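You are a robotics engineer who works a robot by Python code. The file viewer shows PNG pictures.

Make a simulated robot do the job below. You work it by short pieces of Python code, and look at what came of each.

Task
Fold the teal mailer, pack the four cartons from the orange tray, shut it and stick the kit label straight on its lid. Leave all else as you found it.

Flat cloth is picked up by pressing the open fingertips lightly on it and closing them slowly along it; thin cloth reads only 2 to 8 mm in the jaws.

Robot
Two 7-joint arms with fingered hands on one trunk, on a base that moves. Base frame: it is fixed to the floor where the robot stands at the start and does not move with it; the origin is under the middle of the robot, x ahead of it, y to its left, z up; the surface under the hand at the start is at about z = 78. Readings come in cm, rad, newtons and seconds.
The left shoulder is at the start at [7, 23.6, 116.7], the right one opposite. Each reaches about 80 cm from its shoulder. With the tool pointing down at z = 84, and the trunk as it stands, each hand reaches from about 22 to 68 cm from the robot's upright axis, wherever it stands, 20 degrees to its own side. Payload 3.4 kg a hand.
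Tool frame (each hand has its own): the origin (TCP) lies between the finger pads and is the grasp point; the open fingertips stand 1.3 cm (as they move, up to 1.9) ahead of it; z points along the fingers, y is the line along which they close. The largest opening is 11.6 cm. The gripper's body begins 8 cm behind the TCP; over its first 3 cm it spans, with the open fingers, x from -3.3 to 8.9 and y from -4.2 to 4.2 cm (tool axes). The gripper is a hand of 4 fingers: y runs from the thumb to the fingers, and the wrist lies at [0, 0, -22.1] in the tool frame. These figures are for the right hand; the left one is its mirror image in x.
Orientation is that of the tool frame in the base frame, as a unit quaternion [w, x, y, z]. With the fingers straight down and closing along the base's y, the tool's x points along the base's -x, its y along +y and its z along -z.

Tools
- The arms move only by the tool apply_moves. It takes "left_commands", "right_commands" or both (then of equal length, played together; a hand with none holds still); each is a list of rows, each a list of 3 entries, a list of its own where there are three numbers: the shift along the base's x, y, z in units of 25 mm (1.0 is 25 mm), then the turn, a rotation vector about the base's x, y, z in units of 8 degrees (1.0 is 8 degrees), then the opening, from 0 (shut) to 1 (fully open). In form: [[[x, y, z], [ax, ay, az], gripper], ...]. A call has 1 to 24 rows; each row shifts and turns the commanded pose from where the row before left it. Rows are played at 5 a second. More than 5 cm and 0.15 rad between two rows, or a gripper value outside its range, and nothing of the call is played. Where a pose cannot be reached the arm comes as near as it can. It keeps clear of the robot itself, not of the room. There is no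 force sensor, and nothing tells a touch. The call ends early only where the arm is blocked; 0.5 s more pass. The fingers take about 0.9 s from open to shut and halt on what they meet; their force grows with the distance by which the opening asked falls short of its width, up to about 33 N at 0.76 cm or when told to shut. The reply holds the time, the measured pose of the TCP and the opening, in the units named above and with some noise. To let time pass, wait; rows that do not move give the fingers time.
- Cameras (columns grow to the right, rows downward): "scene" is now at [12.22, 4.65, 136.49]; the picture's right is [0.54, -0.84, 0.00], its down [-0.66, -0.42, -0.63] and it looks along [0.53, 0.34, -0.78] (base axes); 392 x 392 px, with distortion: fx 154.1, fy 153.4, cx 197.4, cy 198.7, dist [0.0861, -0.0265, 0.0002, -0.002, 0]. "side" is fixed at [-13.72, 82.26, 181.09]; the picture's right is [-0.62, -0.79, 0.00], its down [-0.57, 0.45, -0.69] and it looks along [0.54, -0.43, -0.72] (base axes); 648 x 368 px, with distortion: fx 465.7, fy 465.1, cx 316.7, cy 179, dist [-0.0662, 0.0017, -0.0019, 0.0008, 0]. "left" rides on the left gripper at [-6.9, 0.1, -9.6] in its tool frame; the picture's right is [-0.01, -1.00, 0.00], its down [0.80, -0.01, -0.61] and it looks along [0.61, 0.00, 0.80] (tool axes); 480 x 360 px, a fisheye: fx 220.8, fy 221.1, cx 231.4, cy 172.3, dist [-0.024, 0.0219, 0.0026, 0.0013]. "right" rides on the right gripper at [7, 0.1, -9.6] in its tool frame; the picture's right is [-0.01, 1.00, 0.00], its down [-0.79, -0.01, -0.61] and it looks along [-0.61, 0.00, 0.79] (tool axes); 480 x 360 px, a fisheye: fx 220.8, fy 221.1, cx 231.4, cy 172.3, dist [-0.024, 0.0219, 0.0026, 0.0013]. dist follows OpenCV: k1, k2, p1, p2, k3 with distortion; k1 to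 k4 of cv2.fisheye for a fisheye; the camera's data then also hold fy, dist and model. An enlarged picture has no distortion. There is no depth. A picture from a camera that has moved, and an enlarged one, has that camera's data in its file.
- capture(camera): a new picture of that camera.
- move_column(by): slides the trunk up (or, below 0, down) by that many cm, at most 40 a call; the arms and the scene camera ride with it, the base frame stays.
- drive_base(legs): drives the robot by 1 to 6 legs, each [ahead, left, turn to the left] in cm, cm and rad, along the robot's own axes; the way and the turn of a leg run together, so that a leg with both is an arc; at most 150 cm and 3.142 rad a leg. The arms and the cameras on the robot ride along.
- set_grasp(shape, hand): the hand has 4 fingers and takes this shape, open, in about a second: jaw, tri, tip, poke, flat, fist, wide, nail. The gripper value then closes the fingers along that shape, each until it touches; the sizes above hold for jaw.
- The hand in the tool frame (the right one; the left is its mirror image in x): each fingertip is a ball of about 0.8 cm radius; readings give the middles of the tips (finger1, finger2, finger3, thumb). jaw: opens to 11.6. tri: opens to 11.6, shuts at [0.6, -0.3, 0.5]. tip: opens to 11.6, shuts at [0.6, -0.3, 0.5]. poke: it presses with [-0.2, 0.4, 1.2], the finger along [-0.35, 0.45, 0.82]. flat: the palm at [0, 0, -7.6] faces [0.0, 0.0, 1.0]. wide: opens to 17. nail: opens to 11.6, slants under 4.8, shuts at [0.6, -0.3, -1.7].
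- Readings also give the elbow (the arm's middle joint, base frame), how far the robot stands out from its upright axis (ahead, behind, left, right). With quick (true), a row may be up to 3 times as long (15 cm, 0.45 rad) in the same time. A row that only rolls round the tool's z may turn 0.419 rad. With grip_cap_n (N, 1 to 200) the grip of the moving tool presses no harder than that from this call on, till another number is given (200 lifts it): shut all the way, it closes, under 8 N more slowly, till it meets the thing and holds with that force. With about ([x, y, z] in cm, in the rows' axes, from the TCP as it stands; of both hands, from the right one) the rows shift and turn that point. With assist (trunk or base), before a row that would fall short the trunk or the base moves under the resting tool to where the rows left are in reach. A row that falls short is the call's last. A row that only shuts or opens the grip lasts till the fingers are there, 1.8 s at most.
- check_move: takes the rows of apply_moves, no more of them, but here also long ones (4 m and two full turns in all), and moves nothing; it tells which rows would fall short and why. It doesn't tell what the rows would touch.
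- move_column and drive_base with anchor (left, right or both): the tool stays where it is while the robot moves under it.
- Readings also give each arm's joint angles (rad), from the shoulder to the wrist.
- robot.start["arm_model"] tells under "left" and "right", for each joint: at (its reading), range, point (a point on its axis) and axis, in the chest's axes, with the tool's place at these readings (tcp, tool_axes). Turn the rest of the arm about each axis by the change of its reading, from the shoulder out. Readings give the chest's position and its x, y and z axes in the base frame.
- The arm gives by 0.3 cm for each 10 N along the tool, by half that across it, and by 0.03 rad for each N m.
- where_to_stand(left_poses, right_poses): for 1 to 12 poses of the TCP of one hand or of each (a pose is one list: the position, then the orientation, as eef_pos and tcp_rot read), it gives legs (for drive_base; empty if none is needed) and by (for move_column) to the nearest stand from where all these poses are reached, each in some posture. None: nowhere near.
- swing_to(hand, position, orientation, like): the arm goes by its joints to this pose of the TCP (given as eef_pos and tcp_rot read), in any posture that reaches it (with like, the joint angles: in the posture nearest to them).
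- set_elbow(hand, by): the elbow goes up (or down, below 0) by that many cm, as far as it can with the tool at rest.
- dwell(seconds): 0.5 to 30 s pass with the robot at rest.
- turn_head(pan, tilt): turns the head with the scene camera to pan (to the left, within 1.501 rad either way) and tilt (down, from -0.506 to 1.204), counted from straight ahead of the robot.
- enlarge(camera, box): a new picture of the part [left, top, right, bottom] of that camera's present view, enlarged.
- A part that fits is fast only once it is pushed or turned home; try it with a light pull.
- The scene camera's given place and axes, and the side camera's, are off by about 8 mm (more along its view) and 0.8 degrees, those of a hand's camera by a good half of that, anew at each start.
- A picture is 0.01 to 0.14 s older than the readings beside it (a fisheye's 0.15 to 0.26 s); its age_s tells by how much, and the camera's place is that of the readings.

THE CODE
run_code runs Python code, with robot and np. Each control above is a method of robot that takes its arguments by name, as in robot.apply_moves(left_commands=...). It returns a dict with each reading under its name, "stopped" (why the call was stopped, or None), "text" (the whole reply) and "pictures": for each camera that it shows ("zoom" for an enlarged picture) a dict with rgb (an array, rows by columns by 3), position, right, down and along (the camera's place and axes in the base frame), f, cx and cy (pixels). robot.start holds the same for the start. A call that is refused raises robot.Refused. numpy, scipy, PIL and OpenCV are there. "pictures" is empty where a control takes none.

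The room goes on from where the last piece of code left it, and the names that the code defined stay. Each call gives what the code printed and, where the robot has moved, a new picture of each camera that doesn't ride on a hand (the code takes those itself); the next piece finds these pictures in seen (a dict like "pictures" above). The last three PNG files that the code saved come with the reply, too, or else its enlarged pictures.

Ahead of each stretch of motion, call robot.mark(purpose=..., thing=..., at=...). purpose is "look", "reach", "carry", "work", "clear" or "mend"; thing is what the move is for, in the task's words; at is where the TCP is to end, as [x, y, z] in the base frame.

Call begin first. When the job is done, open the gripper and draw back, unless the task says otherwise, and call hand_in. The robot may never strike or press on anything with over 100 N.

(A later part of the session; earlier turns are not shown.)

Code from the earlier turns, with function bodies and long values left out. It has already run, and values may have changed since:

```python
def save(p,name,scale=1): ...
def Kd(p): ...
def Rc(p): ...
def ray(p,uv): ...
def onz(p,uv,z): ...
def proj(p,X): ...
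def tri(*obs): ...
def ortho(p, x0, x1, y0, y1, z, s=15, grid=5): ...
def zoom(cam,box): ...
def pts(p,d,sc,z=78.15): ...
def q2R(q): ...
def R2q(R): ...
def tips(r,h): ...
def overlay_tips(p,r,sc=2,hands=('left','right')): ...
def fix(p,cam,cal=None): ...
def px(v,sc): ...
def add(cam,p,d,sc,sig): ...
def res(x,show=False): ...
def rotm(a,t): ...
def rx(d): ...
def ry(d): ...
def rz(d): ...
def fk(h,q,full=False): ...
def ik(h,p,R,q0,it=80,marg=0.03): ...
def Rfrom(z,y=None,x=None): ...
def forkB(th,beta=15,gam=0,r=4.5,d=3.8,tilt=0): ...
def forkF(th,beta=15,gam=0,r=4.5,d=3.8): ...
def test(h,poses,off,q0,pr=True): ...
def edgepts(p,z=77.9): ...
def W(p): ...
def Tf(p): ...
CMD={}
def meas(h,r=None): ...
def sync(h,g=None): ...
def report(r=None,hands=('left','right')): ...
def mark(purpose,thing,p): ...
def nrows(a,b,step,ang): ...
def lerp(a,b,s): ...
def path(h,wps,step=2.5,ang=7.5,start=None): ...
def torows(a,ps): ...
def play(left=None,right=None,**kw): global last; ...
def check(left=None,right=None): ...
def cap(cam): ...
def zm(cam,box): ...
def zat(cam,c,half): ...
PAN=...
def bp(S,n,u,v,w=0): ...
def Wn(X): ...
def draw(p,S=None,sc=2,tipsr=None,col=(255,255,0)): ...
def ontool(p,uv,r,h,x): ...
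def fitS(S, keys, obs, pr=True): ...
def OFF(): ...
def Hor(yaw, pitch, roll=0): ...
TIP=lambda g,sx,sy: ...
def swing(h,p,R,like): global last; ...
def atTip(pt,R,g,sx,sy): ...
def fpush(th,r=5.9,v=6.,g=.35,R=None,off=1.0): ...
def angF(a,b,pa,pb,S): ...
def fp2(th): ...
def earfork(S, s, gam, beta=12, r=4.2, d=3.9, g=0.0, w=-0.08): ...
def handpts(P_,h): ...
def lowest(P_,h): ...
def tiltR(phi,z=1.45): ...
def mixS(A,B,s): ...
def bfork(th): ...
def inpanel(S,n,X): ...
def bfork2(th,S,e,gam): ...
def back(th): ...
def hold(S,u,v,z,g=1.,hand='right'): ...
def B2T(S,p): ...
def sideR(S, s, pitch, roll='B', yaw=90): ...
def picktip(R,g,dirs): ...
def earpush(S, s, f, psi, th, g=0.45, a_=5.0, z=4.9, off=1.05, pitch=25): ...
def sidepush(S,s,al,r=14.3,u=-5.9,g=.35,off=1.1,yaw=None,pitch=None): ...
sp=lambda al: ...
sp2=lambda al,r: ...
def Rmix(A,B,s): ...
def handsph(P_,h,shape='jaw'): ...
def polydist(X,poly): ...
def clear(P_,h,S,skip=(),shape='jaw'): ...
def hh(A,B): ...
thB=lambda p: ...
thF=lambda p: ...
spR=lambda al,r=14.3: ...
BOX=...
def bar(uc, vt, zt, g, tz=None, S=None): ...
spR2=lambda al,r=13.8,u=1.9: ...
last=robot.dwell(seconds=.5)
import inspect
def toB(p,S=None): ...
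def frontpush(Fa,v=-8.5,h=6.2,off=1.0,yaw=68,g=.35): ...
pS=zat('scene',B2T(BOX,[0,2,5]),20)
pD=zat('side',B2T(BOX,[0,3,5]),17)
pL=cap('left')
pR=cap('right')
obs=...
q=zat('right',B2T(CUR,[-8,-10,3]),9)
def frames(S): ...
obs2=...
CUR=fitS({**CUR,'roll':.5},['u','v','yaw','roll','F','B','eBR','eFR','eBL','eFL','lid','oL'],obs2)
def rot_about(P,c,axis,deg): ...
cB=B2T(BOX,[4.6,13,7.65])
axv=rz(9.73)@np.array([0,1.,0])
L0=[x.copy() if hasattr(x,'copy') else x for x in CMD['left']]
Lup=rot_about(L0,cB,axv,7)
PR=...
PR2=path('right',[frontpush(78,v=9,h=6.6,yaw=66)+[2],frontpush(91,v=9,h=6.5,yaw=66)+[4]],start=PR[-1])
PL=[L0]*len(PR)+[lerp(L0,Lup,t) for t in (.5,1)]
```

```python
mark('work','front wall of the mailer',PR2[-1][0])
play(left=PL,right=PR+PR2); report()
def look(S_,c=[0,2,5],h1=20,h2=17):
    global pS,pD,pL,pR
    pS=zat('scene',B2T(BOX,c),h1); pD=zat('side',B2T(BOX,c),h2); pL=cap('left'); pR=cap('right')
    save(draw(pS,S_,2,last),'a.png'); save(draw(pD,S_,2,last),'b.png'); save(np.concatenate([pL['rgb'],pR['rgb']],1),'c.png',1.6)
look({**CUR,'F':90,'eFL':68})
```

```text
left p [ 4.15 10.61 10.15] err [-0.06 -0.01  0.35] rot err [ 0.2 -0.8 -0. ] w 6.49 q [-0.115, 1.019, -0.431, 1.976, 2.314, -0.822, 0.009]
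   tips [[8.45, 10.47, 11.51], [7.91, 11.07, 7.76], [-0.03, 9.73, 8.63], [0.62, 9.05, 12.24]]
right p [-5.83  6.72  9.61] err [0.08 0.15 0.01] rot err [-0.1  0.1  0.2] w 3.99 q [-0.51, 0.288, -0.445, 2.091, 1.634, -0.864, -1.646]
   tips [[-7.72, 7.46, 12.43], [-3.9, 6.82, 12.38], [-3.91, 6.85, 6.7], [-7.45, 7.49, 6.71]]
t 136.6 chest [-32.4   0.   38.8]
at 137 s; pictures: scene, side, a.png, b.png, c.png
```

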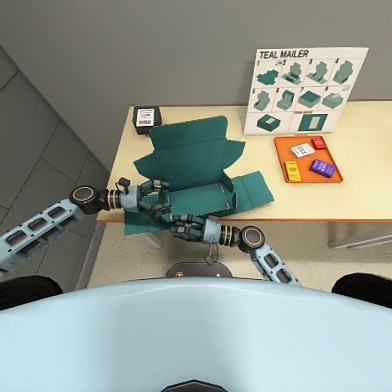

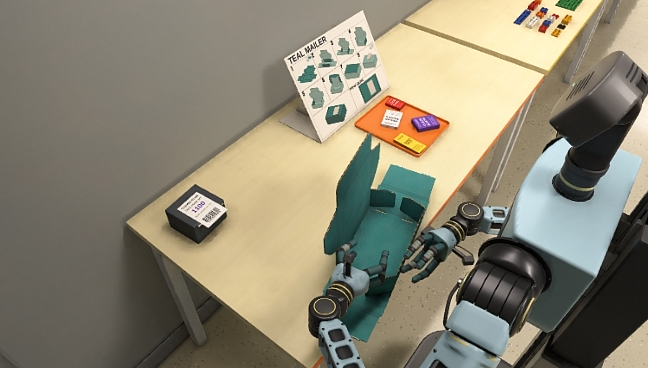

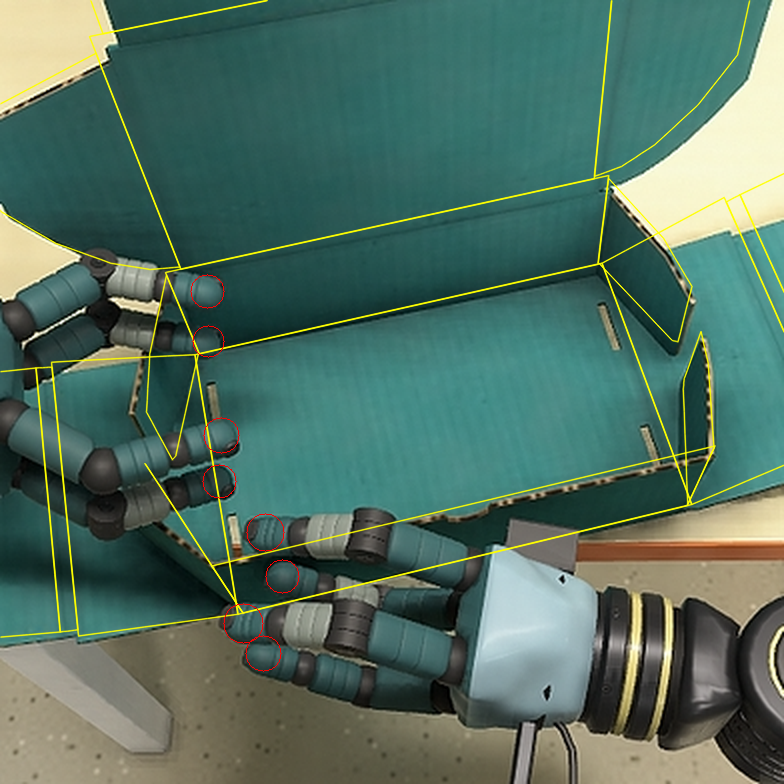

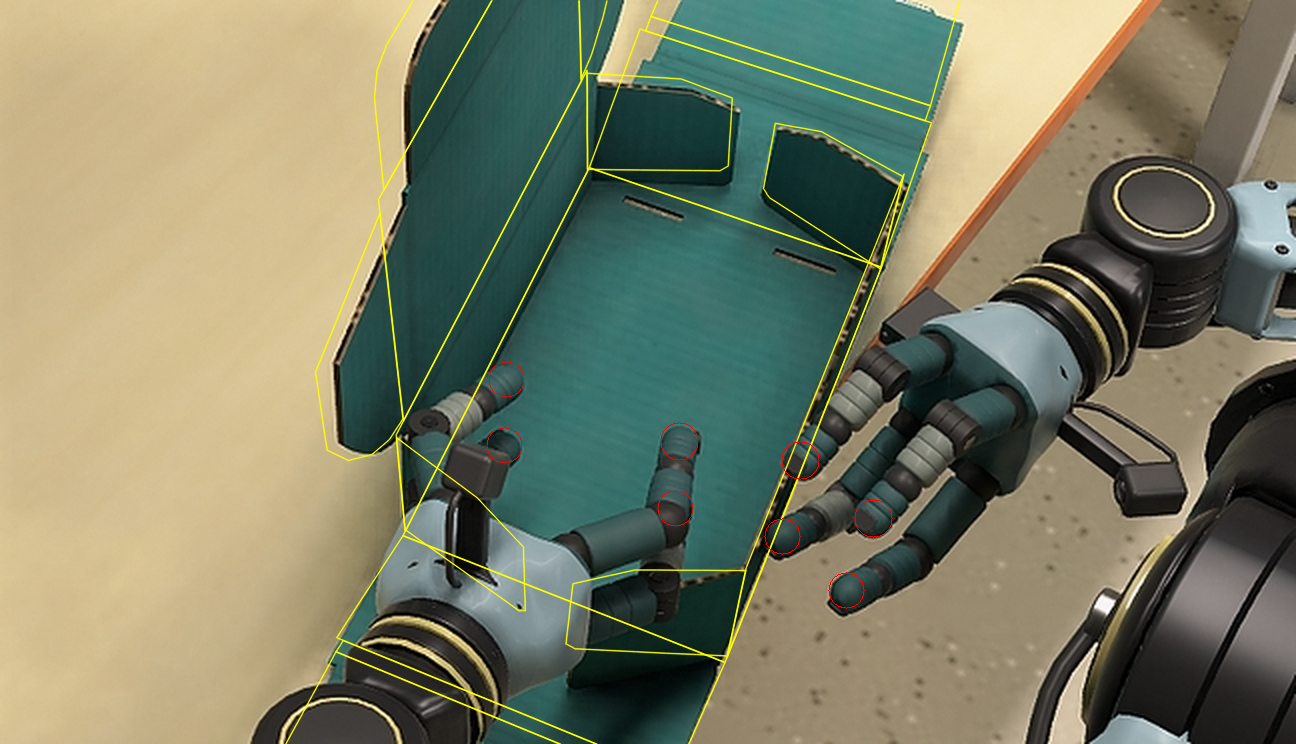

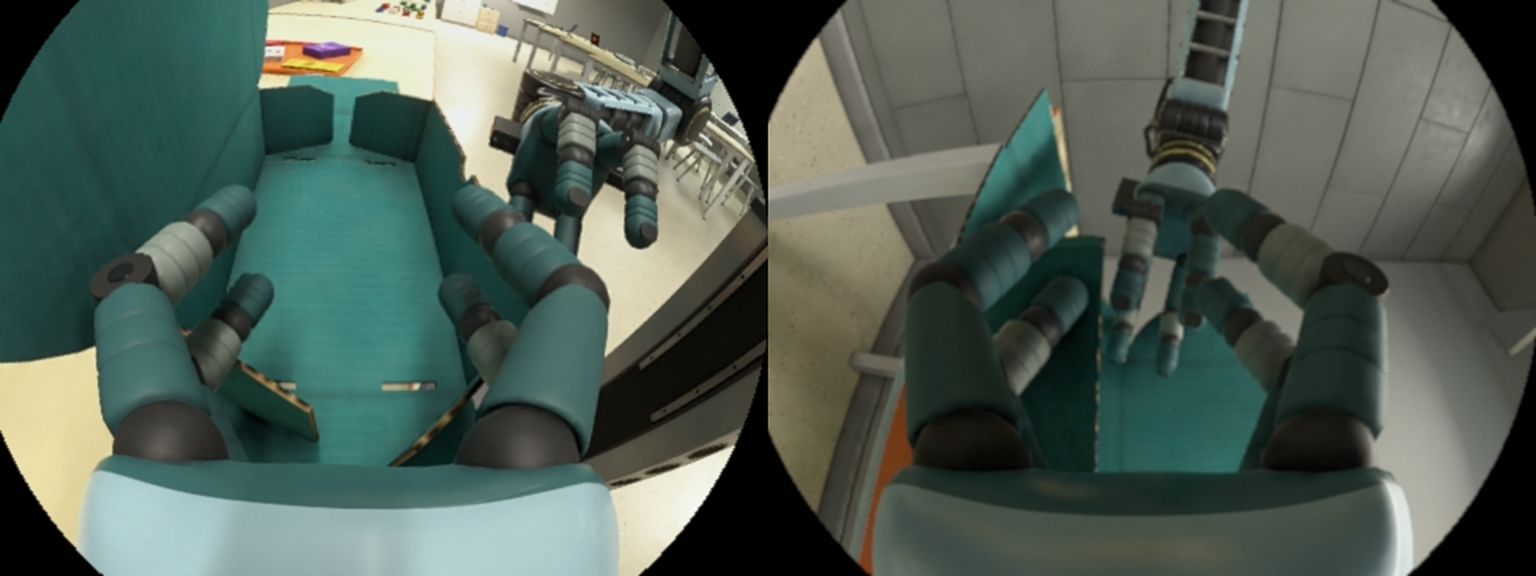

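```python
obs=[(pS,2,'base',(7.8,-12.0),(598,276)),(pS,2,'F',(-15.42,11.85),(214,566)),(pS,2,'F',(-15.42,-11.85),(712,457)),(pS,2,'B',(15.42,-11.85),(610,187)),(pS,2,'base',(-7.8,-12),(688,509)),
(pS,2,'eBR',(8.44,-19.03),(676,353)),(pS,2,'eBR',(13.57,-19.05),(692,302)),(pS,2,'eFR',(-13.57,-19.05),(703,336)),(pS,2,'eBL',(13.57,19.05),(132,412)),(pS,2,'eBL',(8.44,19.03),(162,462)),
(pD,2,'B',(15.42,-11.85),(597,81)),(pD,2,'base',(7.8,-12.0),(592,180)),(pD,2,'F',(-15.42,-11.85),(905,184)),(pD,2,'F',(-15.42,11.85),(745,571)),(pD,2,'base',(-7.8,12),(719,662)),
(pD,2,'eBR',(13.57,-19.05),(739,110)),(pD,2,'eBR',(8.44,-19.03),(733,180)),(pD,2,'eFR',(-13.57,-19.05),(776,130)),(pD,2,'eFR',(-8.44,-19.03),(763,195)),(pD,2,'eFL',(-8.44,19.03),(570,682)),
(pL,1.6,'eBL',(8.44,19.03),(317,440)),(pL,1.6,'eBL',(13.57,19.05),(313,410)),(pD,2,'wL',(27.25,17.78),(336,365)),(pD,2,'wL',(22,17.78),(338,441)),(pR,1.6,'F',(-15.42,11.85),(1103-768,238)),(pR,1.6,'iL',(-7.07,28),(1044-768,90)),(pD,2,'iR',(-7.07,-28),(963,22)),(pD,2,'oR',(-7.8,-19.9),(927,155)),(pD,2,'oR',(7.8,-19.9),(643,60))]
CUR=fitS({**CUR,'F':88,'roll':.3,'oR':20},['u','v','yaw','roll','F','B','eBR','eFR','eBL','eFL','lid','oL','oR'],obs)
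save(draw(pS,CUR,2,last),'a.png');save(draw(pD,CUR,2,last),'b.png');save(draw(pL,CUR,2.5,last),'c.png')
for h in ('left','right'):
  for t in Tf(tips(last,h)): print(h,toB(t,CUR).round(2))
```

```text
{'u': 6.59, 'v': 0.08, 'yaw': 12.6, 'roll': 0.0, 'F': 88.45, 'B': 88.11, 'eBR': 70.11, 'eFR': 72.43, 'eBL': 68.49, 'eFL': 51.51, 'lid': -0.43, 'oL': 5.86, 'oR': 12.95} res 4.7
left [ 4.08  9.74 11.51]
left [ 3.68 10.44  7.76]
left [-4.36 10.86  8.63]
left [-3.87 10.05 12.24]
right [-12.36  10.33  12.43]
right [-8.77  8.86 12.38]
right [-8.77  8.9   6.7 ]
right [-12.09  10.29   6.71]
at 137 s; pictures: a.png, b.png, c.png
```

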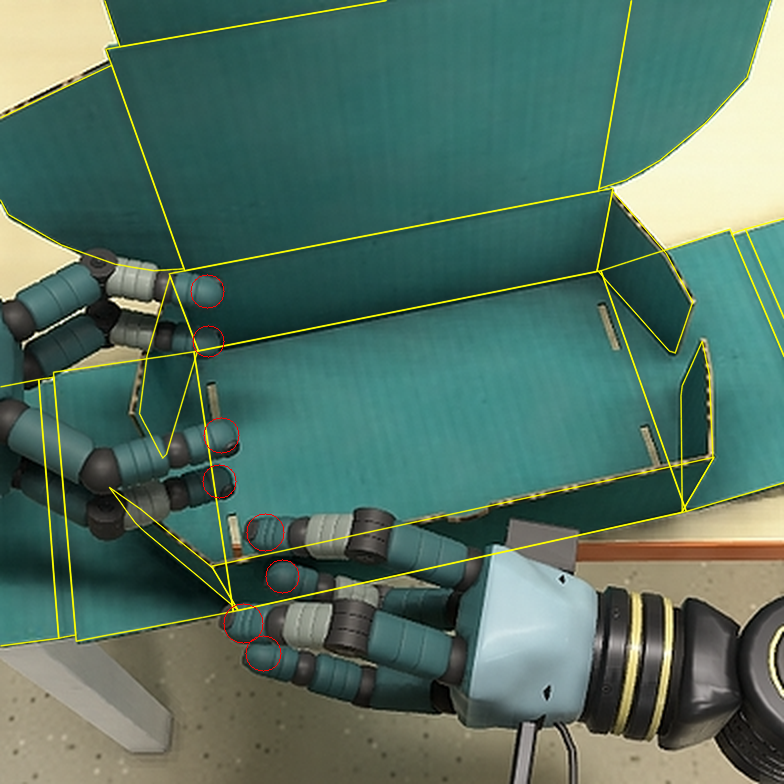

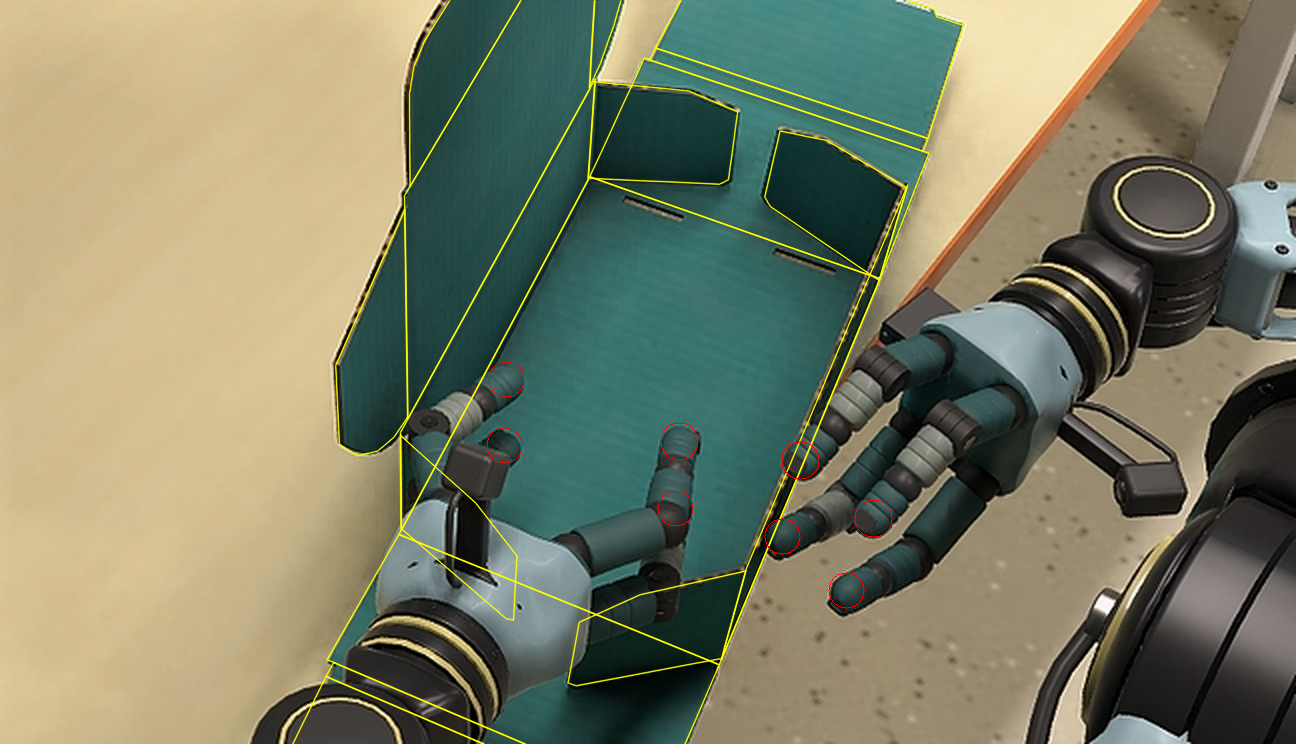

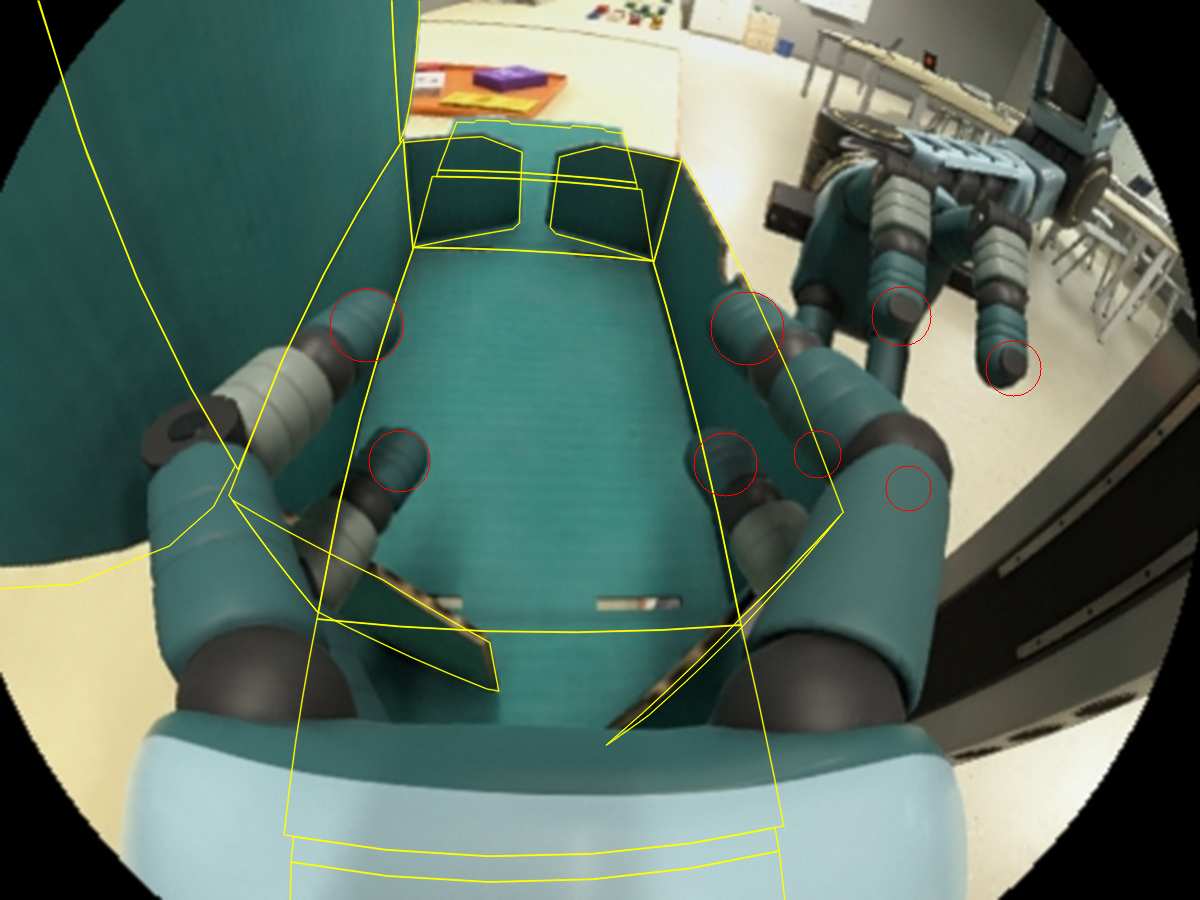

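```python
BOX.update(u=6.59,v=.08,yaw=12.6)
eu=rz(9.73)@np.array([1,0,0.])
La=[Lup[0]+.9*eu,Lup[1],.2]
Lb=[np.r_[(L0[0]+.9*eu)[:2],8.88],rotm(axv,np.radians(-1.5))@L0[1],.2]
PL=path('left',[La+[3],Lb+[4]])
mark('work','front and back walls of the mailer (hold them up)',Lb[0])
R0=CMD['right']
PR=[R0]*len(PL)+path('right',[(R0[0]-1.0*eu+np.array([0,-.5,0]),None,None,2),(R0[0]-2.2*eu+np.array([0,-3,0]),None,None,1)])
play(left=PL,right=PR); report()
look(CUR)
```

```text
left p [ 4.88 10.88  9.41] err [0.02 0.15 0.53] rot err [ 0.7 -0.3 -0.1] w 3.39 q [-0.131, 0.984, -0.407, 1.957, 2.269, -0.819, -0.113]
   tips [[7.45, 10.49, 11.3], [7.63, 11.27, 7.5], [2.5, 10.52, 7.35], [2.43, 9.61, 11.07]]
right p [-7.95  3.41  9.8 ] err [0.14 0.21 0.2 ] rot err [-0.2 -0.1 -0.1] w 3.98 q [-0.63, 0.36, -0.354, 2.159, 1.73, -0.901, -1.726]
   tips [[-9.85, 4.16, 12.61], [-6.02, 3.5, 12.57], [-5.98, 3.53, 6.99], [-9.55, 4.18, 6.89]]
t 139.4 chest [-32.4   0.1  38.8]
at 139 s; pictures: scene, side, a.png, b.png, c.png
```

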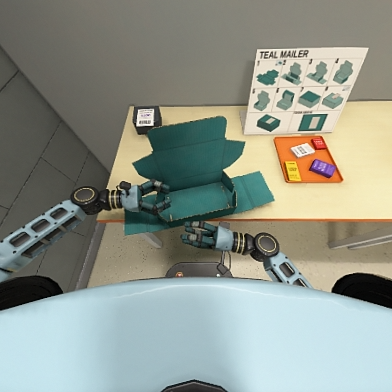

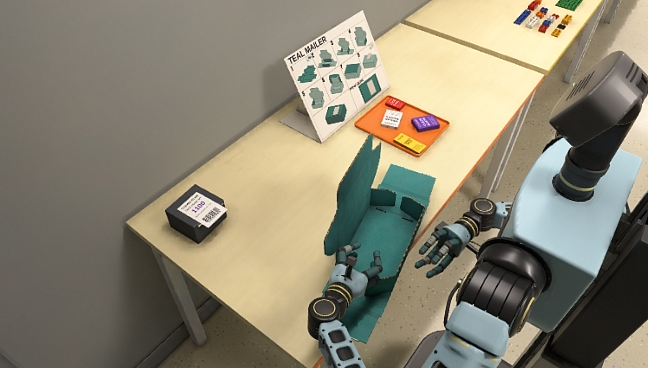

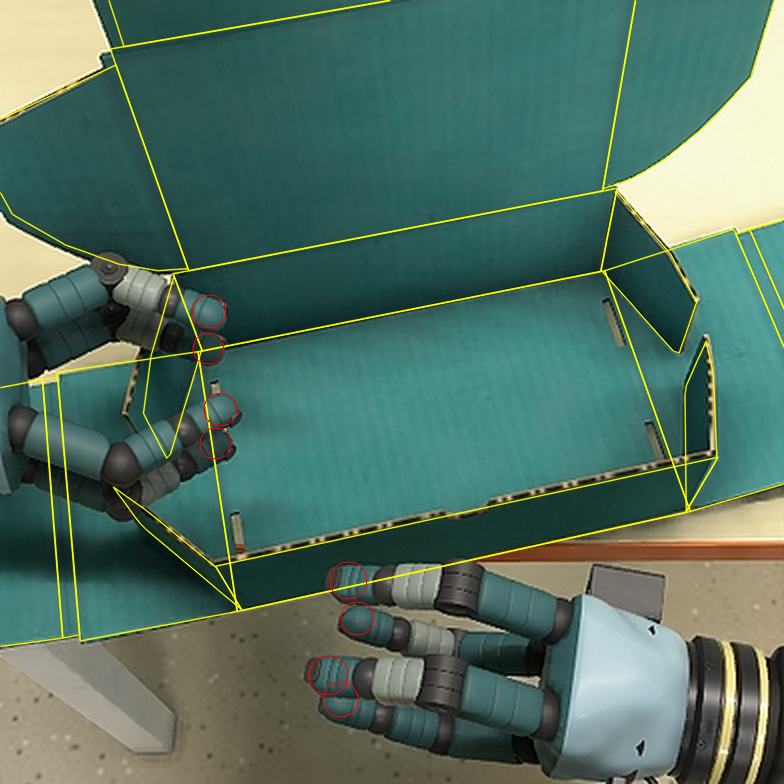

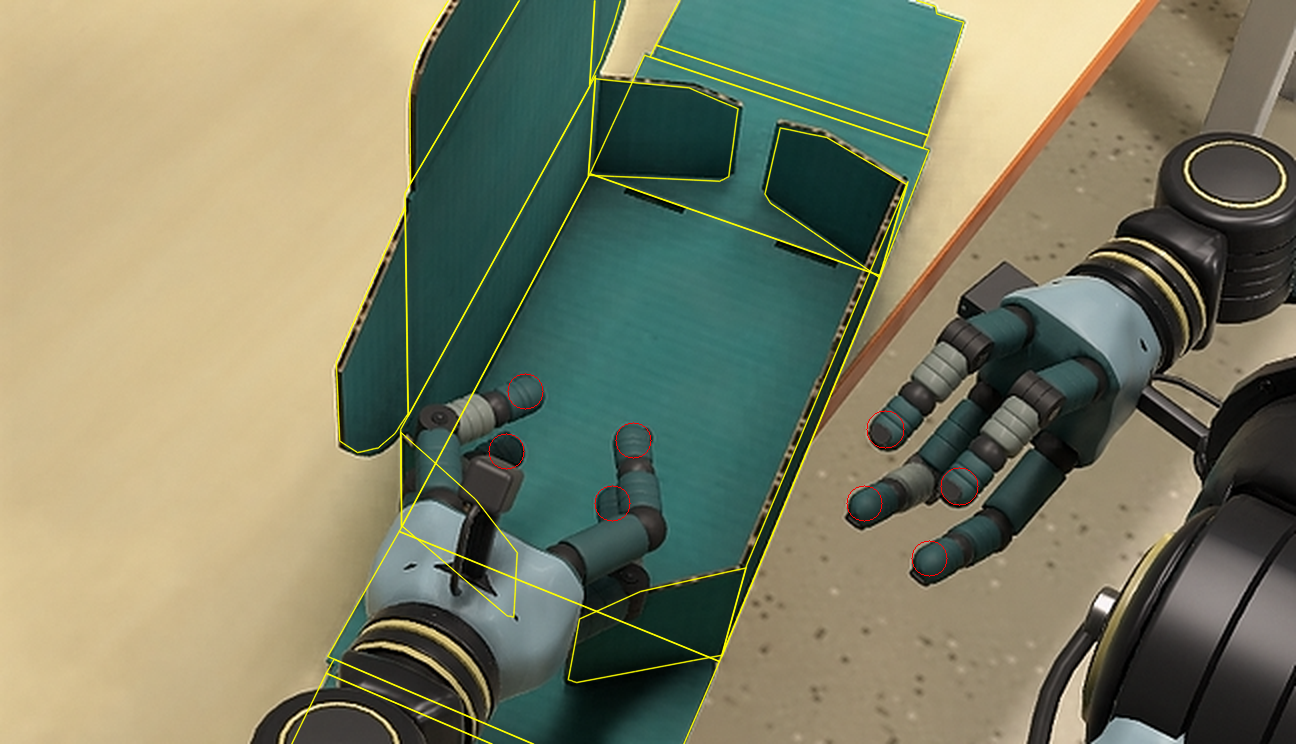

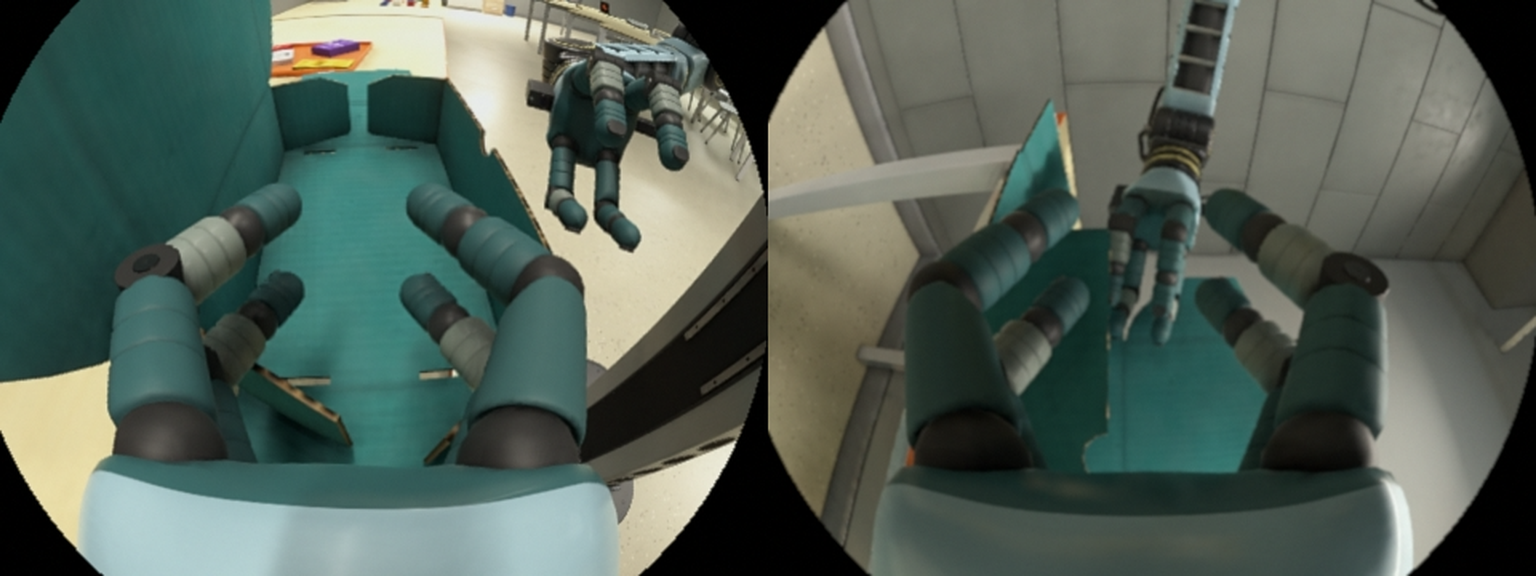

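```python
cT=Tf(np.array([66,-18,79.]))
print(cT)
tS=zat('scene',cT,11); tD=zat('side',cT,11); tL=zat('left',cT,10)
save(tS,'a.png',2.5); save(tD,'b.png',2); save(tL,'c.png',2)
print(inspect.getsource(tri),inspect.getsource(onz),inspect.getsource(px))
```

```text
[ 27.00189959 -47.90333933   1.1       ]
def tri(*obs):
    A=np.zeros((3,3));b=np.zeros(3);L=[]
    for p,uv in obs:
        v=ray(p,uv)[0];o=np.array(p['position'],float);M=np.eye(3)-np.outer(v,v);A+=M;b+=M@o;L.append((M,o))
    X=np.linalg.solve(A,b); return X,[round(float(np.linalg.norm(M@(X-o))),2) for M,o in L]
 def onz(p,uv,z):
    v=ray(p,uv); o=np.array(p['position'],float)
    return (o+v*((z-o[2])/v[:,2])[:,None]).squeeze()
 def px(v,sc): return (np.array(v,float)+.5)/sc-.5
at 139 s; pictures: a.png, b.png, c.png
```

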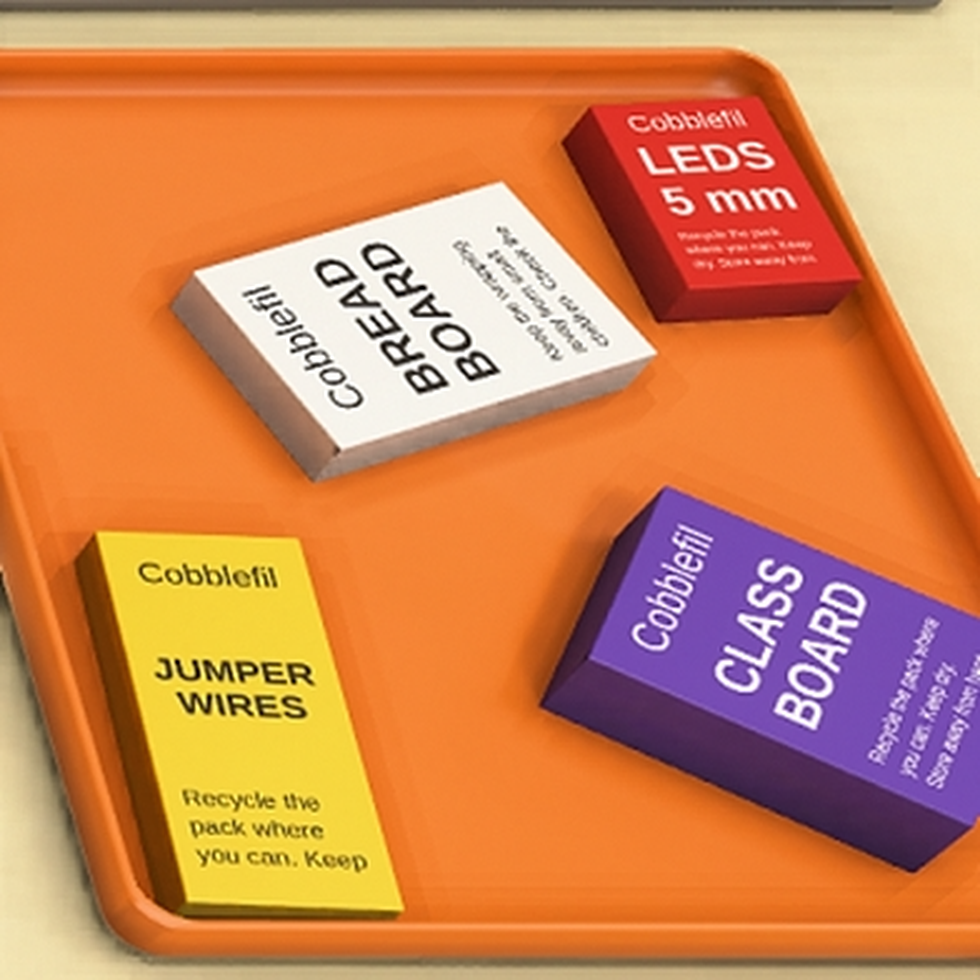

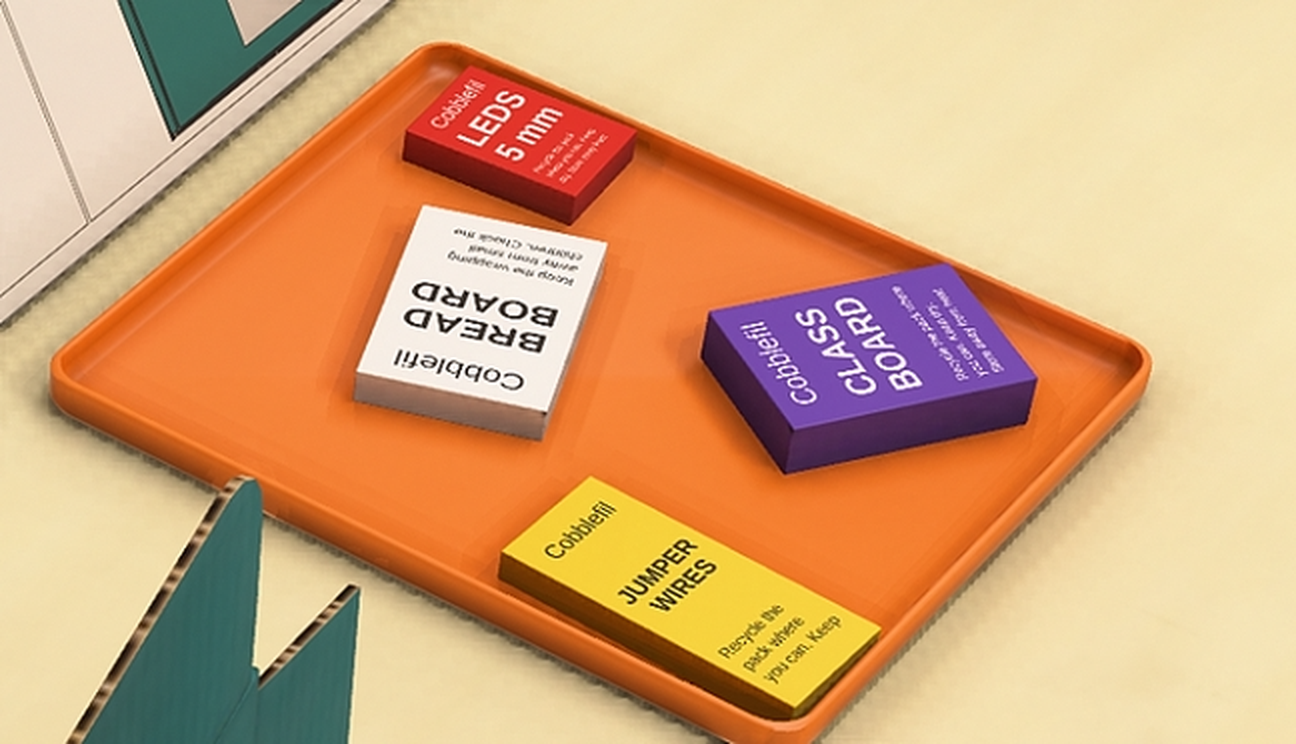

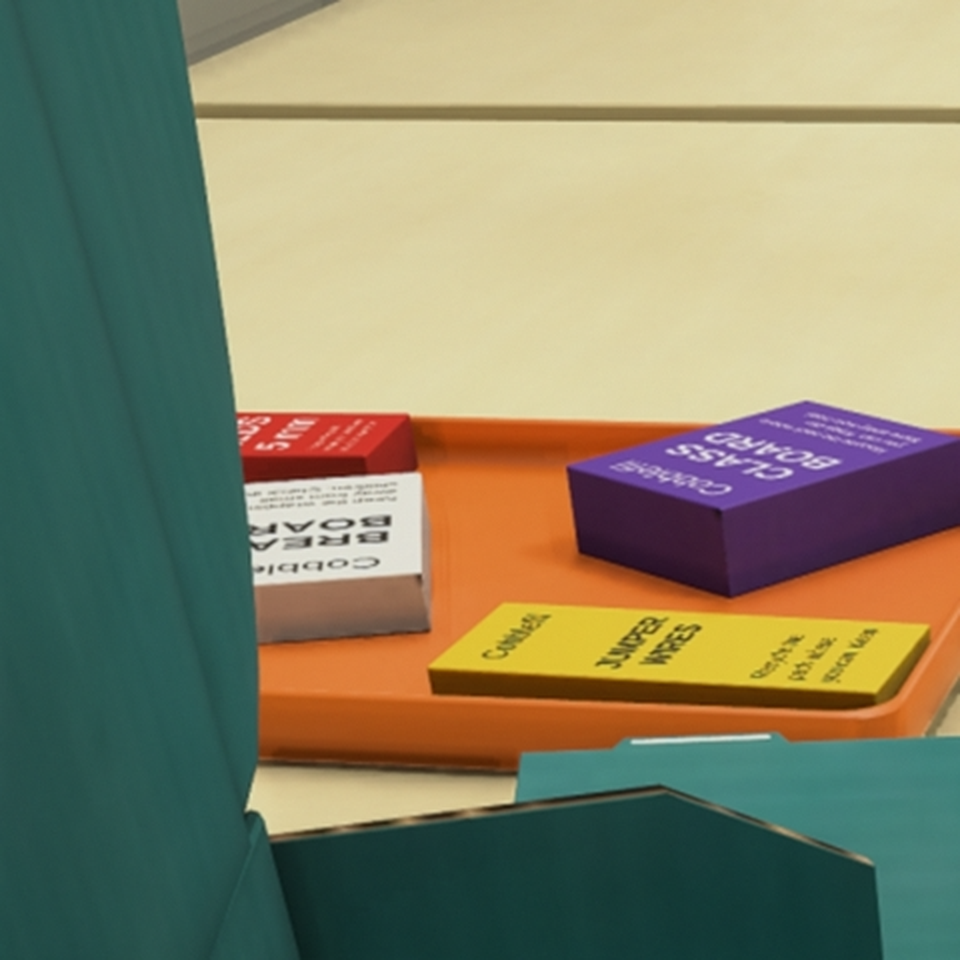

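```python
cor={'yellow':[((97,532),(501,554)),((301,539),(589,476)),((403,911),(880,629)),((184,903),(800,712))],
'white':[((194,272),(357,374)),((502,182),(423,206)),((657,353),(606,241)),((338,449),(545,411))],
'red':[((590,107),(406,129)),((759,97),(469,66)),((861,280),(637,129)),((686,289),(576,195))],
'purple':[((667,487),(709,312)),((586,657),(791,430)),((947,826),(1036,378))],
'purple_b':[((541,707),(785,474)),((916,871),(1028,423))],'white_b':[((313,480),(543,440)),((172,305),(355,400))],'red_b':[((659,322),(571,223)),((562,143),(402,158))],'yellow_b':[((77,560),(498,581))]}
COR={}
for k,v in cor.items():
    Q=[tri((tS,px(a,2.5)),(tD,px(b,2))) for a,b in v]; X=Tf(np.array([q[0] for q in Q])); COR[k]=X
    print(k,X.round(2).tolist(),[q[1][0] for q in Q],'sides',np.linalg.norm(np.diff(np.r_[X,X[:1]],axis=0),axis=1).round(2))
for uv in [(55,365),(440,45),(1150,360),(800,735)]: print(Tf(onz(tD,px(uv,2),77.9+1.7)).round(1))
```

```text
yellow [[26.26, -38.48, 1.11], [26.06, -43.05, 1.08], [16.02, -42.29, 1.16], [15.94, -37.44, 1.58]] [0.05, 0.02, 0.01, 0.06] sides [ 4.57 10.08  4.87 10.39]
white [[33.87, -42.58, 1.33], [36.71, -50.73, 1.31], [31.32, -52.68, 1.29], [28.46, -44.43, 1.37]] [0.05, 0.03, 0.02, 0.02] sides [8.64 5.73 8.73 5.72]
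red [[39.23, -53.7, 1.3], [39.51, -57.89, 1.25], [33.51, -58.18, 1.3], [33.14, -53.87, 1.46]] [0.02, 0.02, 0.02, 0.03] sides [4.2  6.01 4.33 6.09]
purple [[26.79, -50.99, 1.86], [22.08, -47.66, 1.85], [17.11, -53.06, 2.7]] [0.02, 0.01, 0.11] sides [5.77 7.4  9.94]
purple_b [[22.0, -47.66, 0.21], [17.43, -54.09, 0.36]] [0.01, 0.04] sides [7.88 7.88]
white_b [[28.32, -44.3, 0.46], [33.81, -42.56, 0.34]] [0.01, 0.03] sides [5.77 5.77]
red_b [[33.23, -54.01, 0.27], [39.26, -53.74, 0.13]] [0.01, 0.01] sides [6.04 6.04]
yellow_b [[26.22, -38.46, 0.15]] [0.08] sides [0.]
[ 40.9 -36.9   1.7]
[ 40.5 -57.7   1.7]
[ 15.4 -57.3   1.7]
[ 15.4 -36.4   1.7]
at 139 s; pictures: none, as the robot has not moved
```

```python
CUR.update(F=88.7,B=88.7,roll=.8,u=6.62)
def lowmid(s,u,v,z,pitch,g=.35,yaw=90,S=None):
    S=S or BOX; R=sideR(S,s,pitch,'A',yaw); t=(picktip(R,g,R@np.array([1,0,0])*0+np.array([1,0,-3.]))+picktip(R,g,np.array([-1,0,-3.])))/2
    return [B2T(S,[u,v,z])-R@t,R,g]
P=lowmid(-1,0,-15,5,28); print(toB(P[0]), [toB(P[0]+P[1]@TIP(.35,a,b)).round(2) for a in (1,-1) for b in (1,-1)])
wp=[lowmid(-1,-12.5,-11,7.5,12,yaw=72),lowmid(-1,-11,-16,7.3,20,yaw=78),lowmid(-1,-6.5,-17.8,6.4,25,yaw=85),lowmid(-1,-1.5,-17.2,5.4,28),lowmid(-1,0,-15.8,5.2,28)]
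PR=path('right',wp,step=3)
PR2=path('right',[lowmid(-1,0,-11.4,5.2,28)],step=1.2,start=PR[-1])
for P in PR+PR2: print(toB(P[0]).round(1),clear(P,'right',CUR),clear(P,'right',{**CUR,'oR':32},skip=('eFR','eBR','F')))
check(right=PR+PR2)
```

```text
[-6.20255645e-16 -1.41128693e+01  7.73347747e+00] [array([ -1.9 , -12.34,  10.  ]), array([ -1.9, -15. ,   5. ]), array([  1.9 , -12.34,  10.  ]), array([  1.9, -15. ,   5. ])]
[-13.4   3.4   9.7] (2.5, 'F', 'tip') (6.3, 'base', 'pip')
[-13.2   0.5   9.9] (2.4, 'F', 'tip') (6.3, 'base', 'pip')
[-13.1  -2.3  10. ] (2.2, 'F', 'tip') (6.4, 'base', 'pip')
[-12.9  -5.2  10.1] (2.0, 'F', 'tip') (6.3, 'iR', 'box')
[-12.7  -8.   10.2] (1.9, 'F', 'tip') (5.3, 'oR', 'pip')
[-12.5 -10.9  10.4] (1.7, 'F', 'tip') (4.2, 'oR', 'pip')
[-11.7 -13.2  10.3] (1.9, 'F', 'tip') (3.0, 'oR', 'pip')
[-10.9 -15.5  10.1] (3.7, 'eFR', 'tip') (1.8, 'iR', 'pip')
[ -8.7 -16.3   9.7] (2.9, 'iR', 'pip') (-0.8, 'iR', 'pip')
[ -6.4 -17.1   9.2] (2.5, 'iR', 'pip') (-0.9, 'iR', 'pip')
[ -4.  -16.7   8.7] (2.2, 'iR', 'pip') (-0.9, 'iR', 'prox')
[ -1.5 -16.3   8.1] (1.9, 'eFR', 'tip') (-1.0, 'iR', 'prox')
[  0.  -14.9   7.9] (0.6, 'eBR', 'tip') (-1.2, 'iR', 'pip')
[ -0.  -13.8   7.9] (-0.4, 'eBR', 'tip') (-0.6, 'iR', 'pip')
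[  0.  -12.7   7.9] (-0.8, 'eFR', 'tip') (-0.0, 'iR', 'pip')
[  0.  -11.6   7.9] (-1.0, 'eBR', 'fin') (0.5, 'oR', 'pip')
[  0.  -10.5   7.9] (-0.5, 'eBR', 'fin') (1.1, 'oR', 'pip')
every row is in reach
right fingertips at the last pose, as now bent (base frame): [[37.1, 15.1, 88.2], [40.5, 16.8, 88.2], [41.6, 14.5, 83.2], [38.3, 12.8, 83.1]]
at 139 s; pictures: scene, side
```

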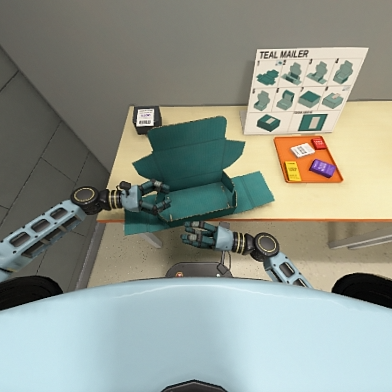

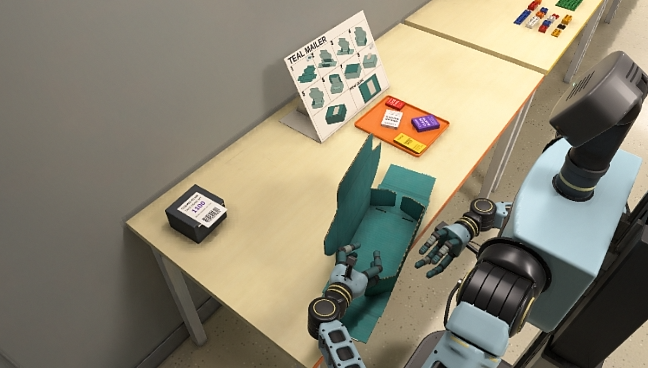

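```python
wp=[lowmid(-1,-12.5,-11,7.5,12,yaw=72),lowmid(-1,-11,-16,7.3,20,yaw=78),lowmid(-1,-6.5,-17.8,6.4,25,yaw=85),lowmid(-1,-1.5,-17.2,5.6,28),lowmid(-1,0,-15.8,5.4,28)]
PR=path('right',wp,step=3)
PR2=path('right',[lowmid(-1,0,-11.3,5.4,28)],step=1.2,start=PR[-1])
PR3=path('right',[lowmid(-1,0,-11.3,5.4,28),lowmid(-1,0,-14.5,7.2,28),lowmid(-1,0,-21,10.8,26)],step=2.,start=PR2[-1])
mark('work','right ears of the mailer',PR2[-1][0])
play(right=PR+PR2+PR3); report()
look({**CUR,'eFR':83,'eBR':83,'oR':28},c=[0,-5,5])
```

```text
left p [ 4.87 10.88  9.41] err [0.01 0.16 0.53] rot err [ 0.9 -0.  -0.2] w 3.36 q [-0.133, 0.986, -0.407, 1.958, 2.269, -0.817, -0.112]
   tips [[7.45, 10.49, 11.29], [7.35, 11.29, 7.56], [2.45, 10.41, 7.35], [2.43, 9.61, 11.08]]
right p [ 11.27 -19.51  13.73] err [0.27 0.13 0.17] rot err [-0.  -0.2 -0.2] w 4.03 q [0.405, 0.763, -0.298, 1.497, 1.943, -1.679, -1.47]
   tips [[8.97, -18.4, 16.09], [12.76, -17.53, 16.03], [13.4, -19.87, 10.88], [9.62, -20.7, 10.95]]
t 144.8 chest [-32.2   0.1  38.8]
at 145 s; pictures: scene, side, a.png, b.png, c.png
```

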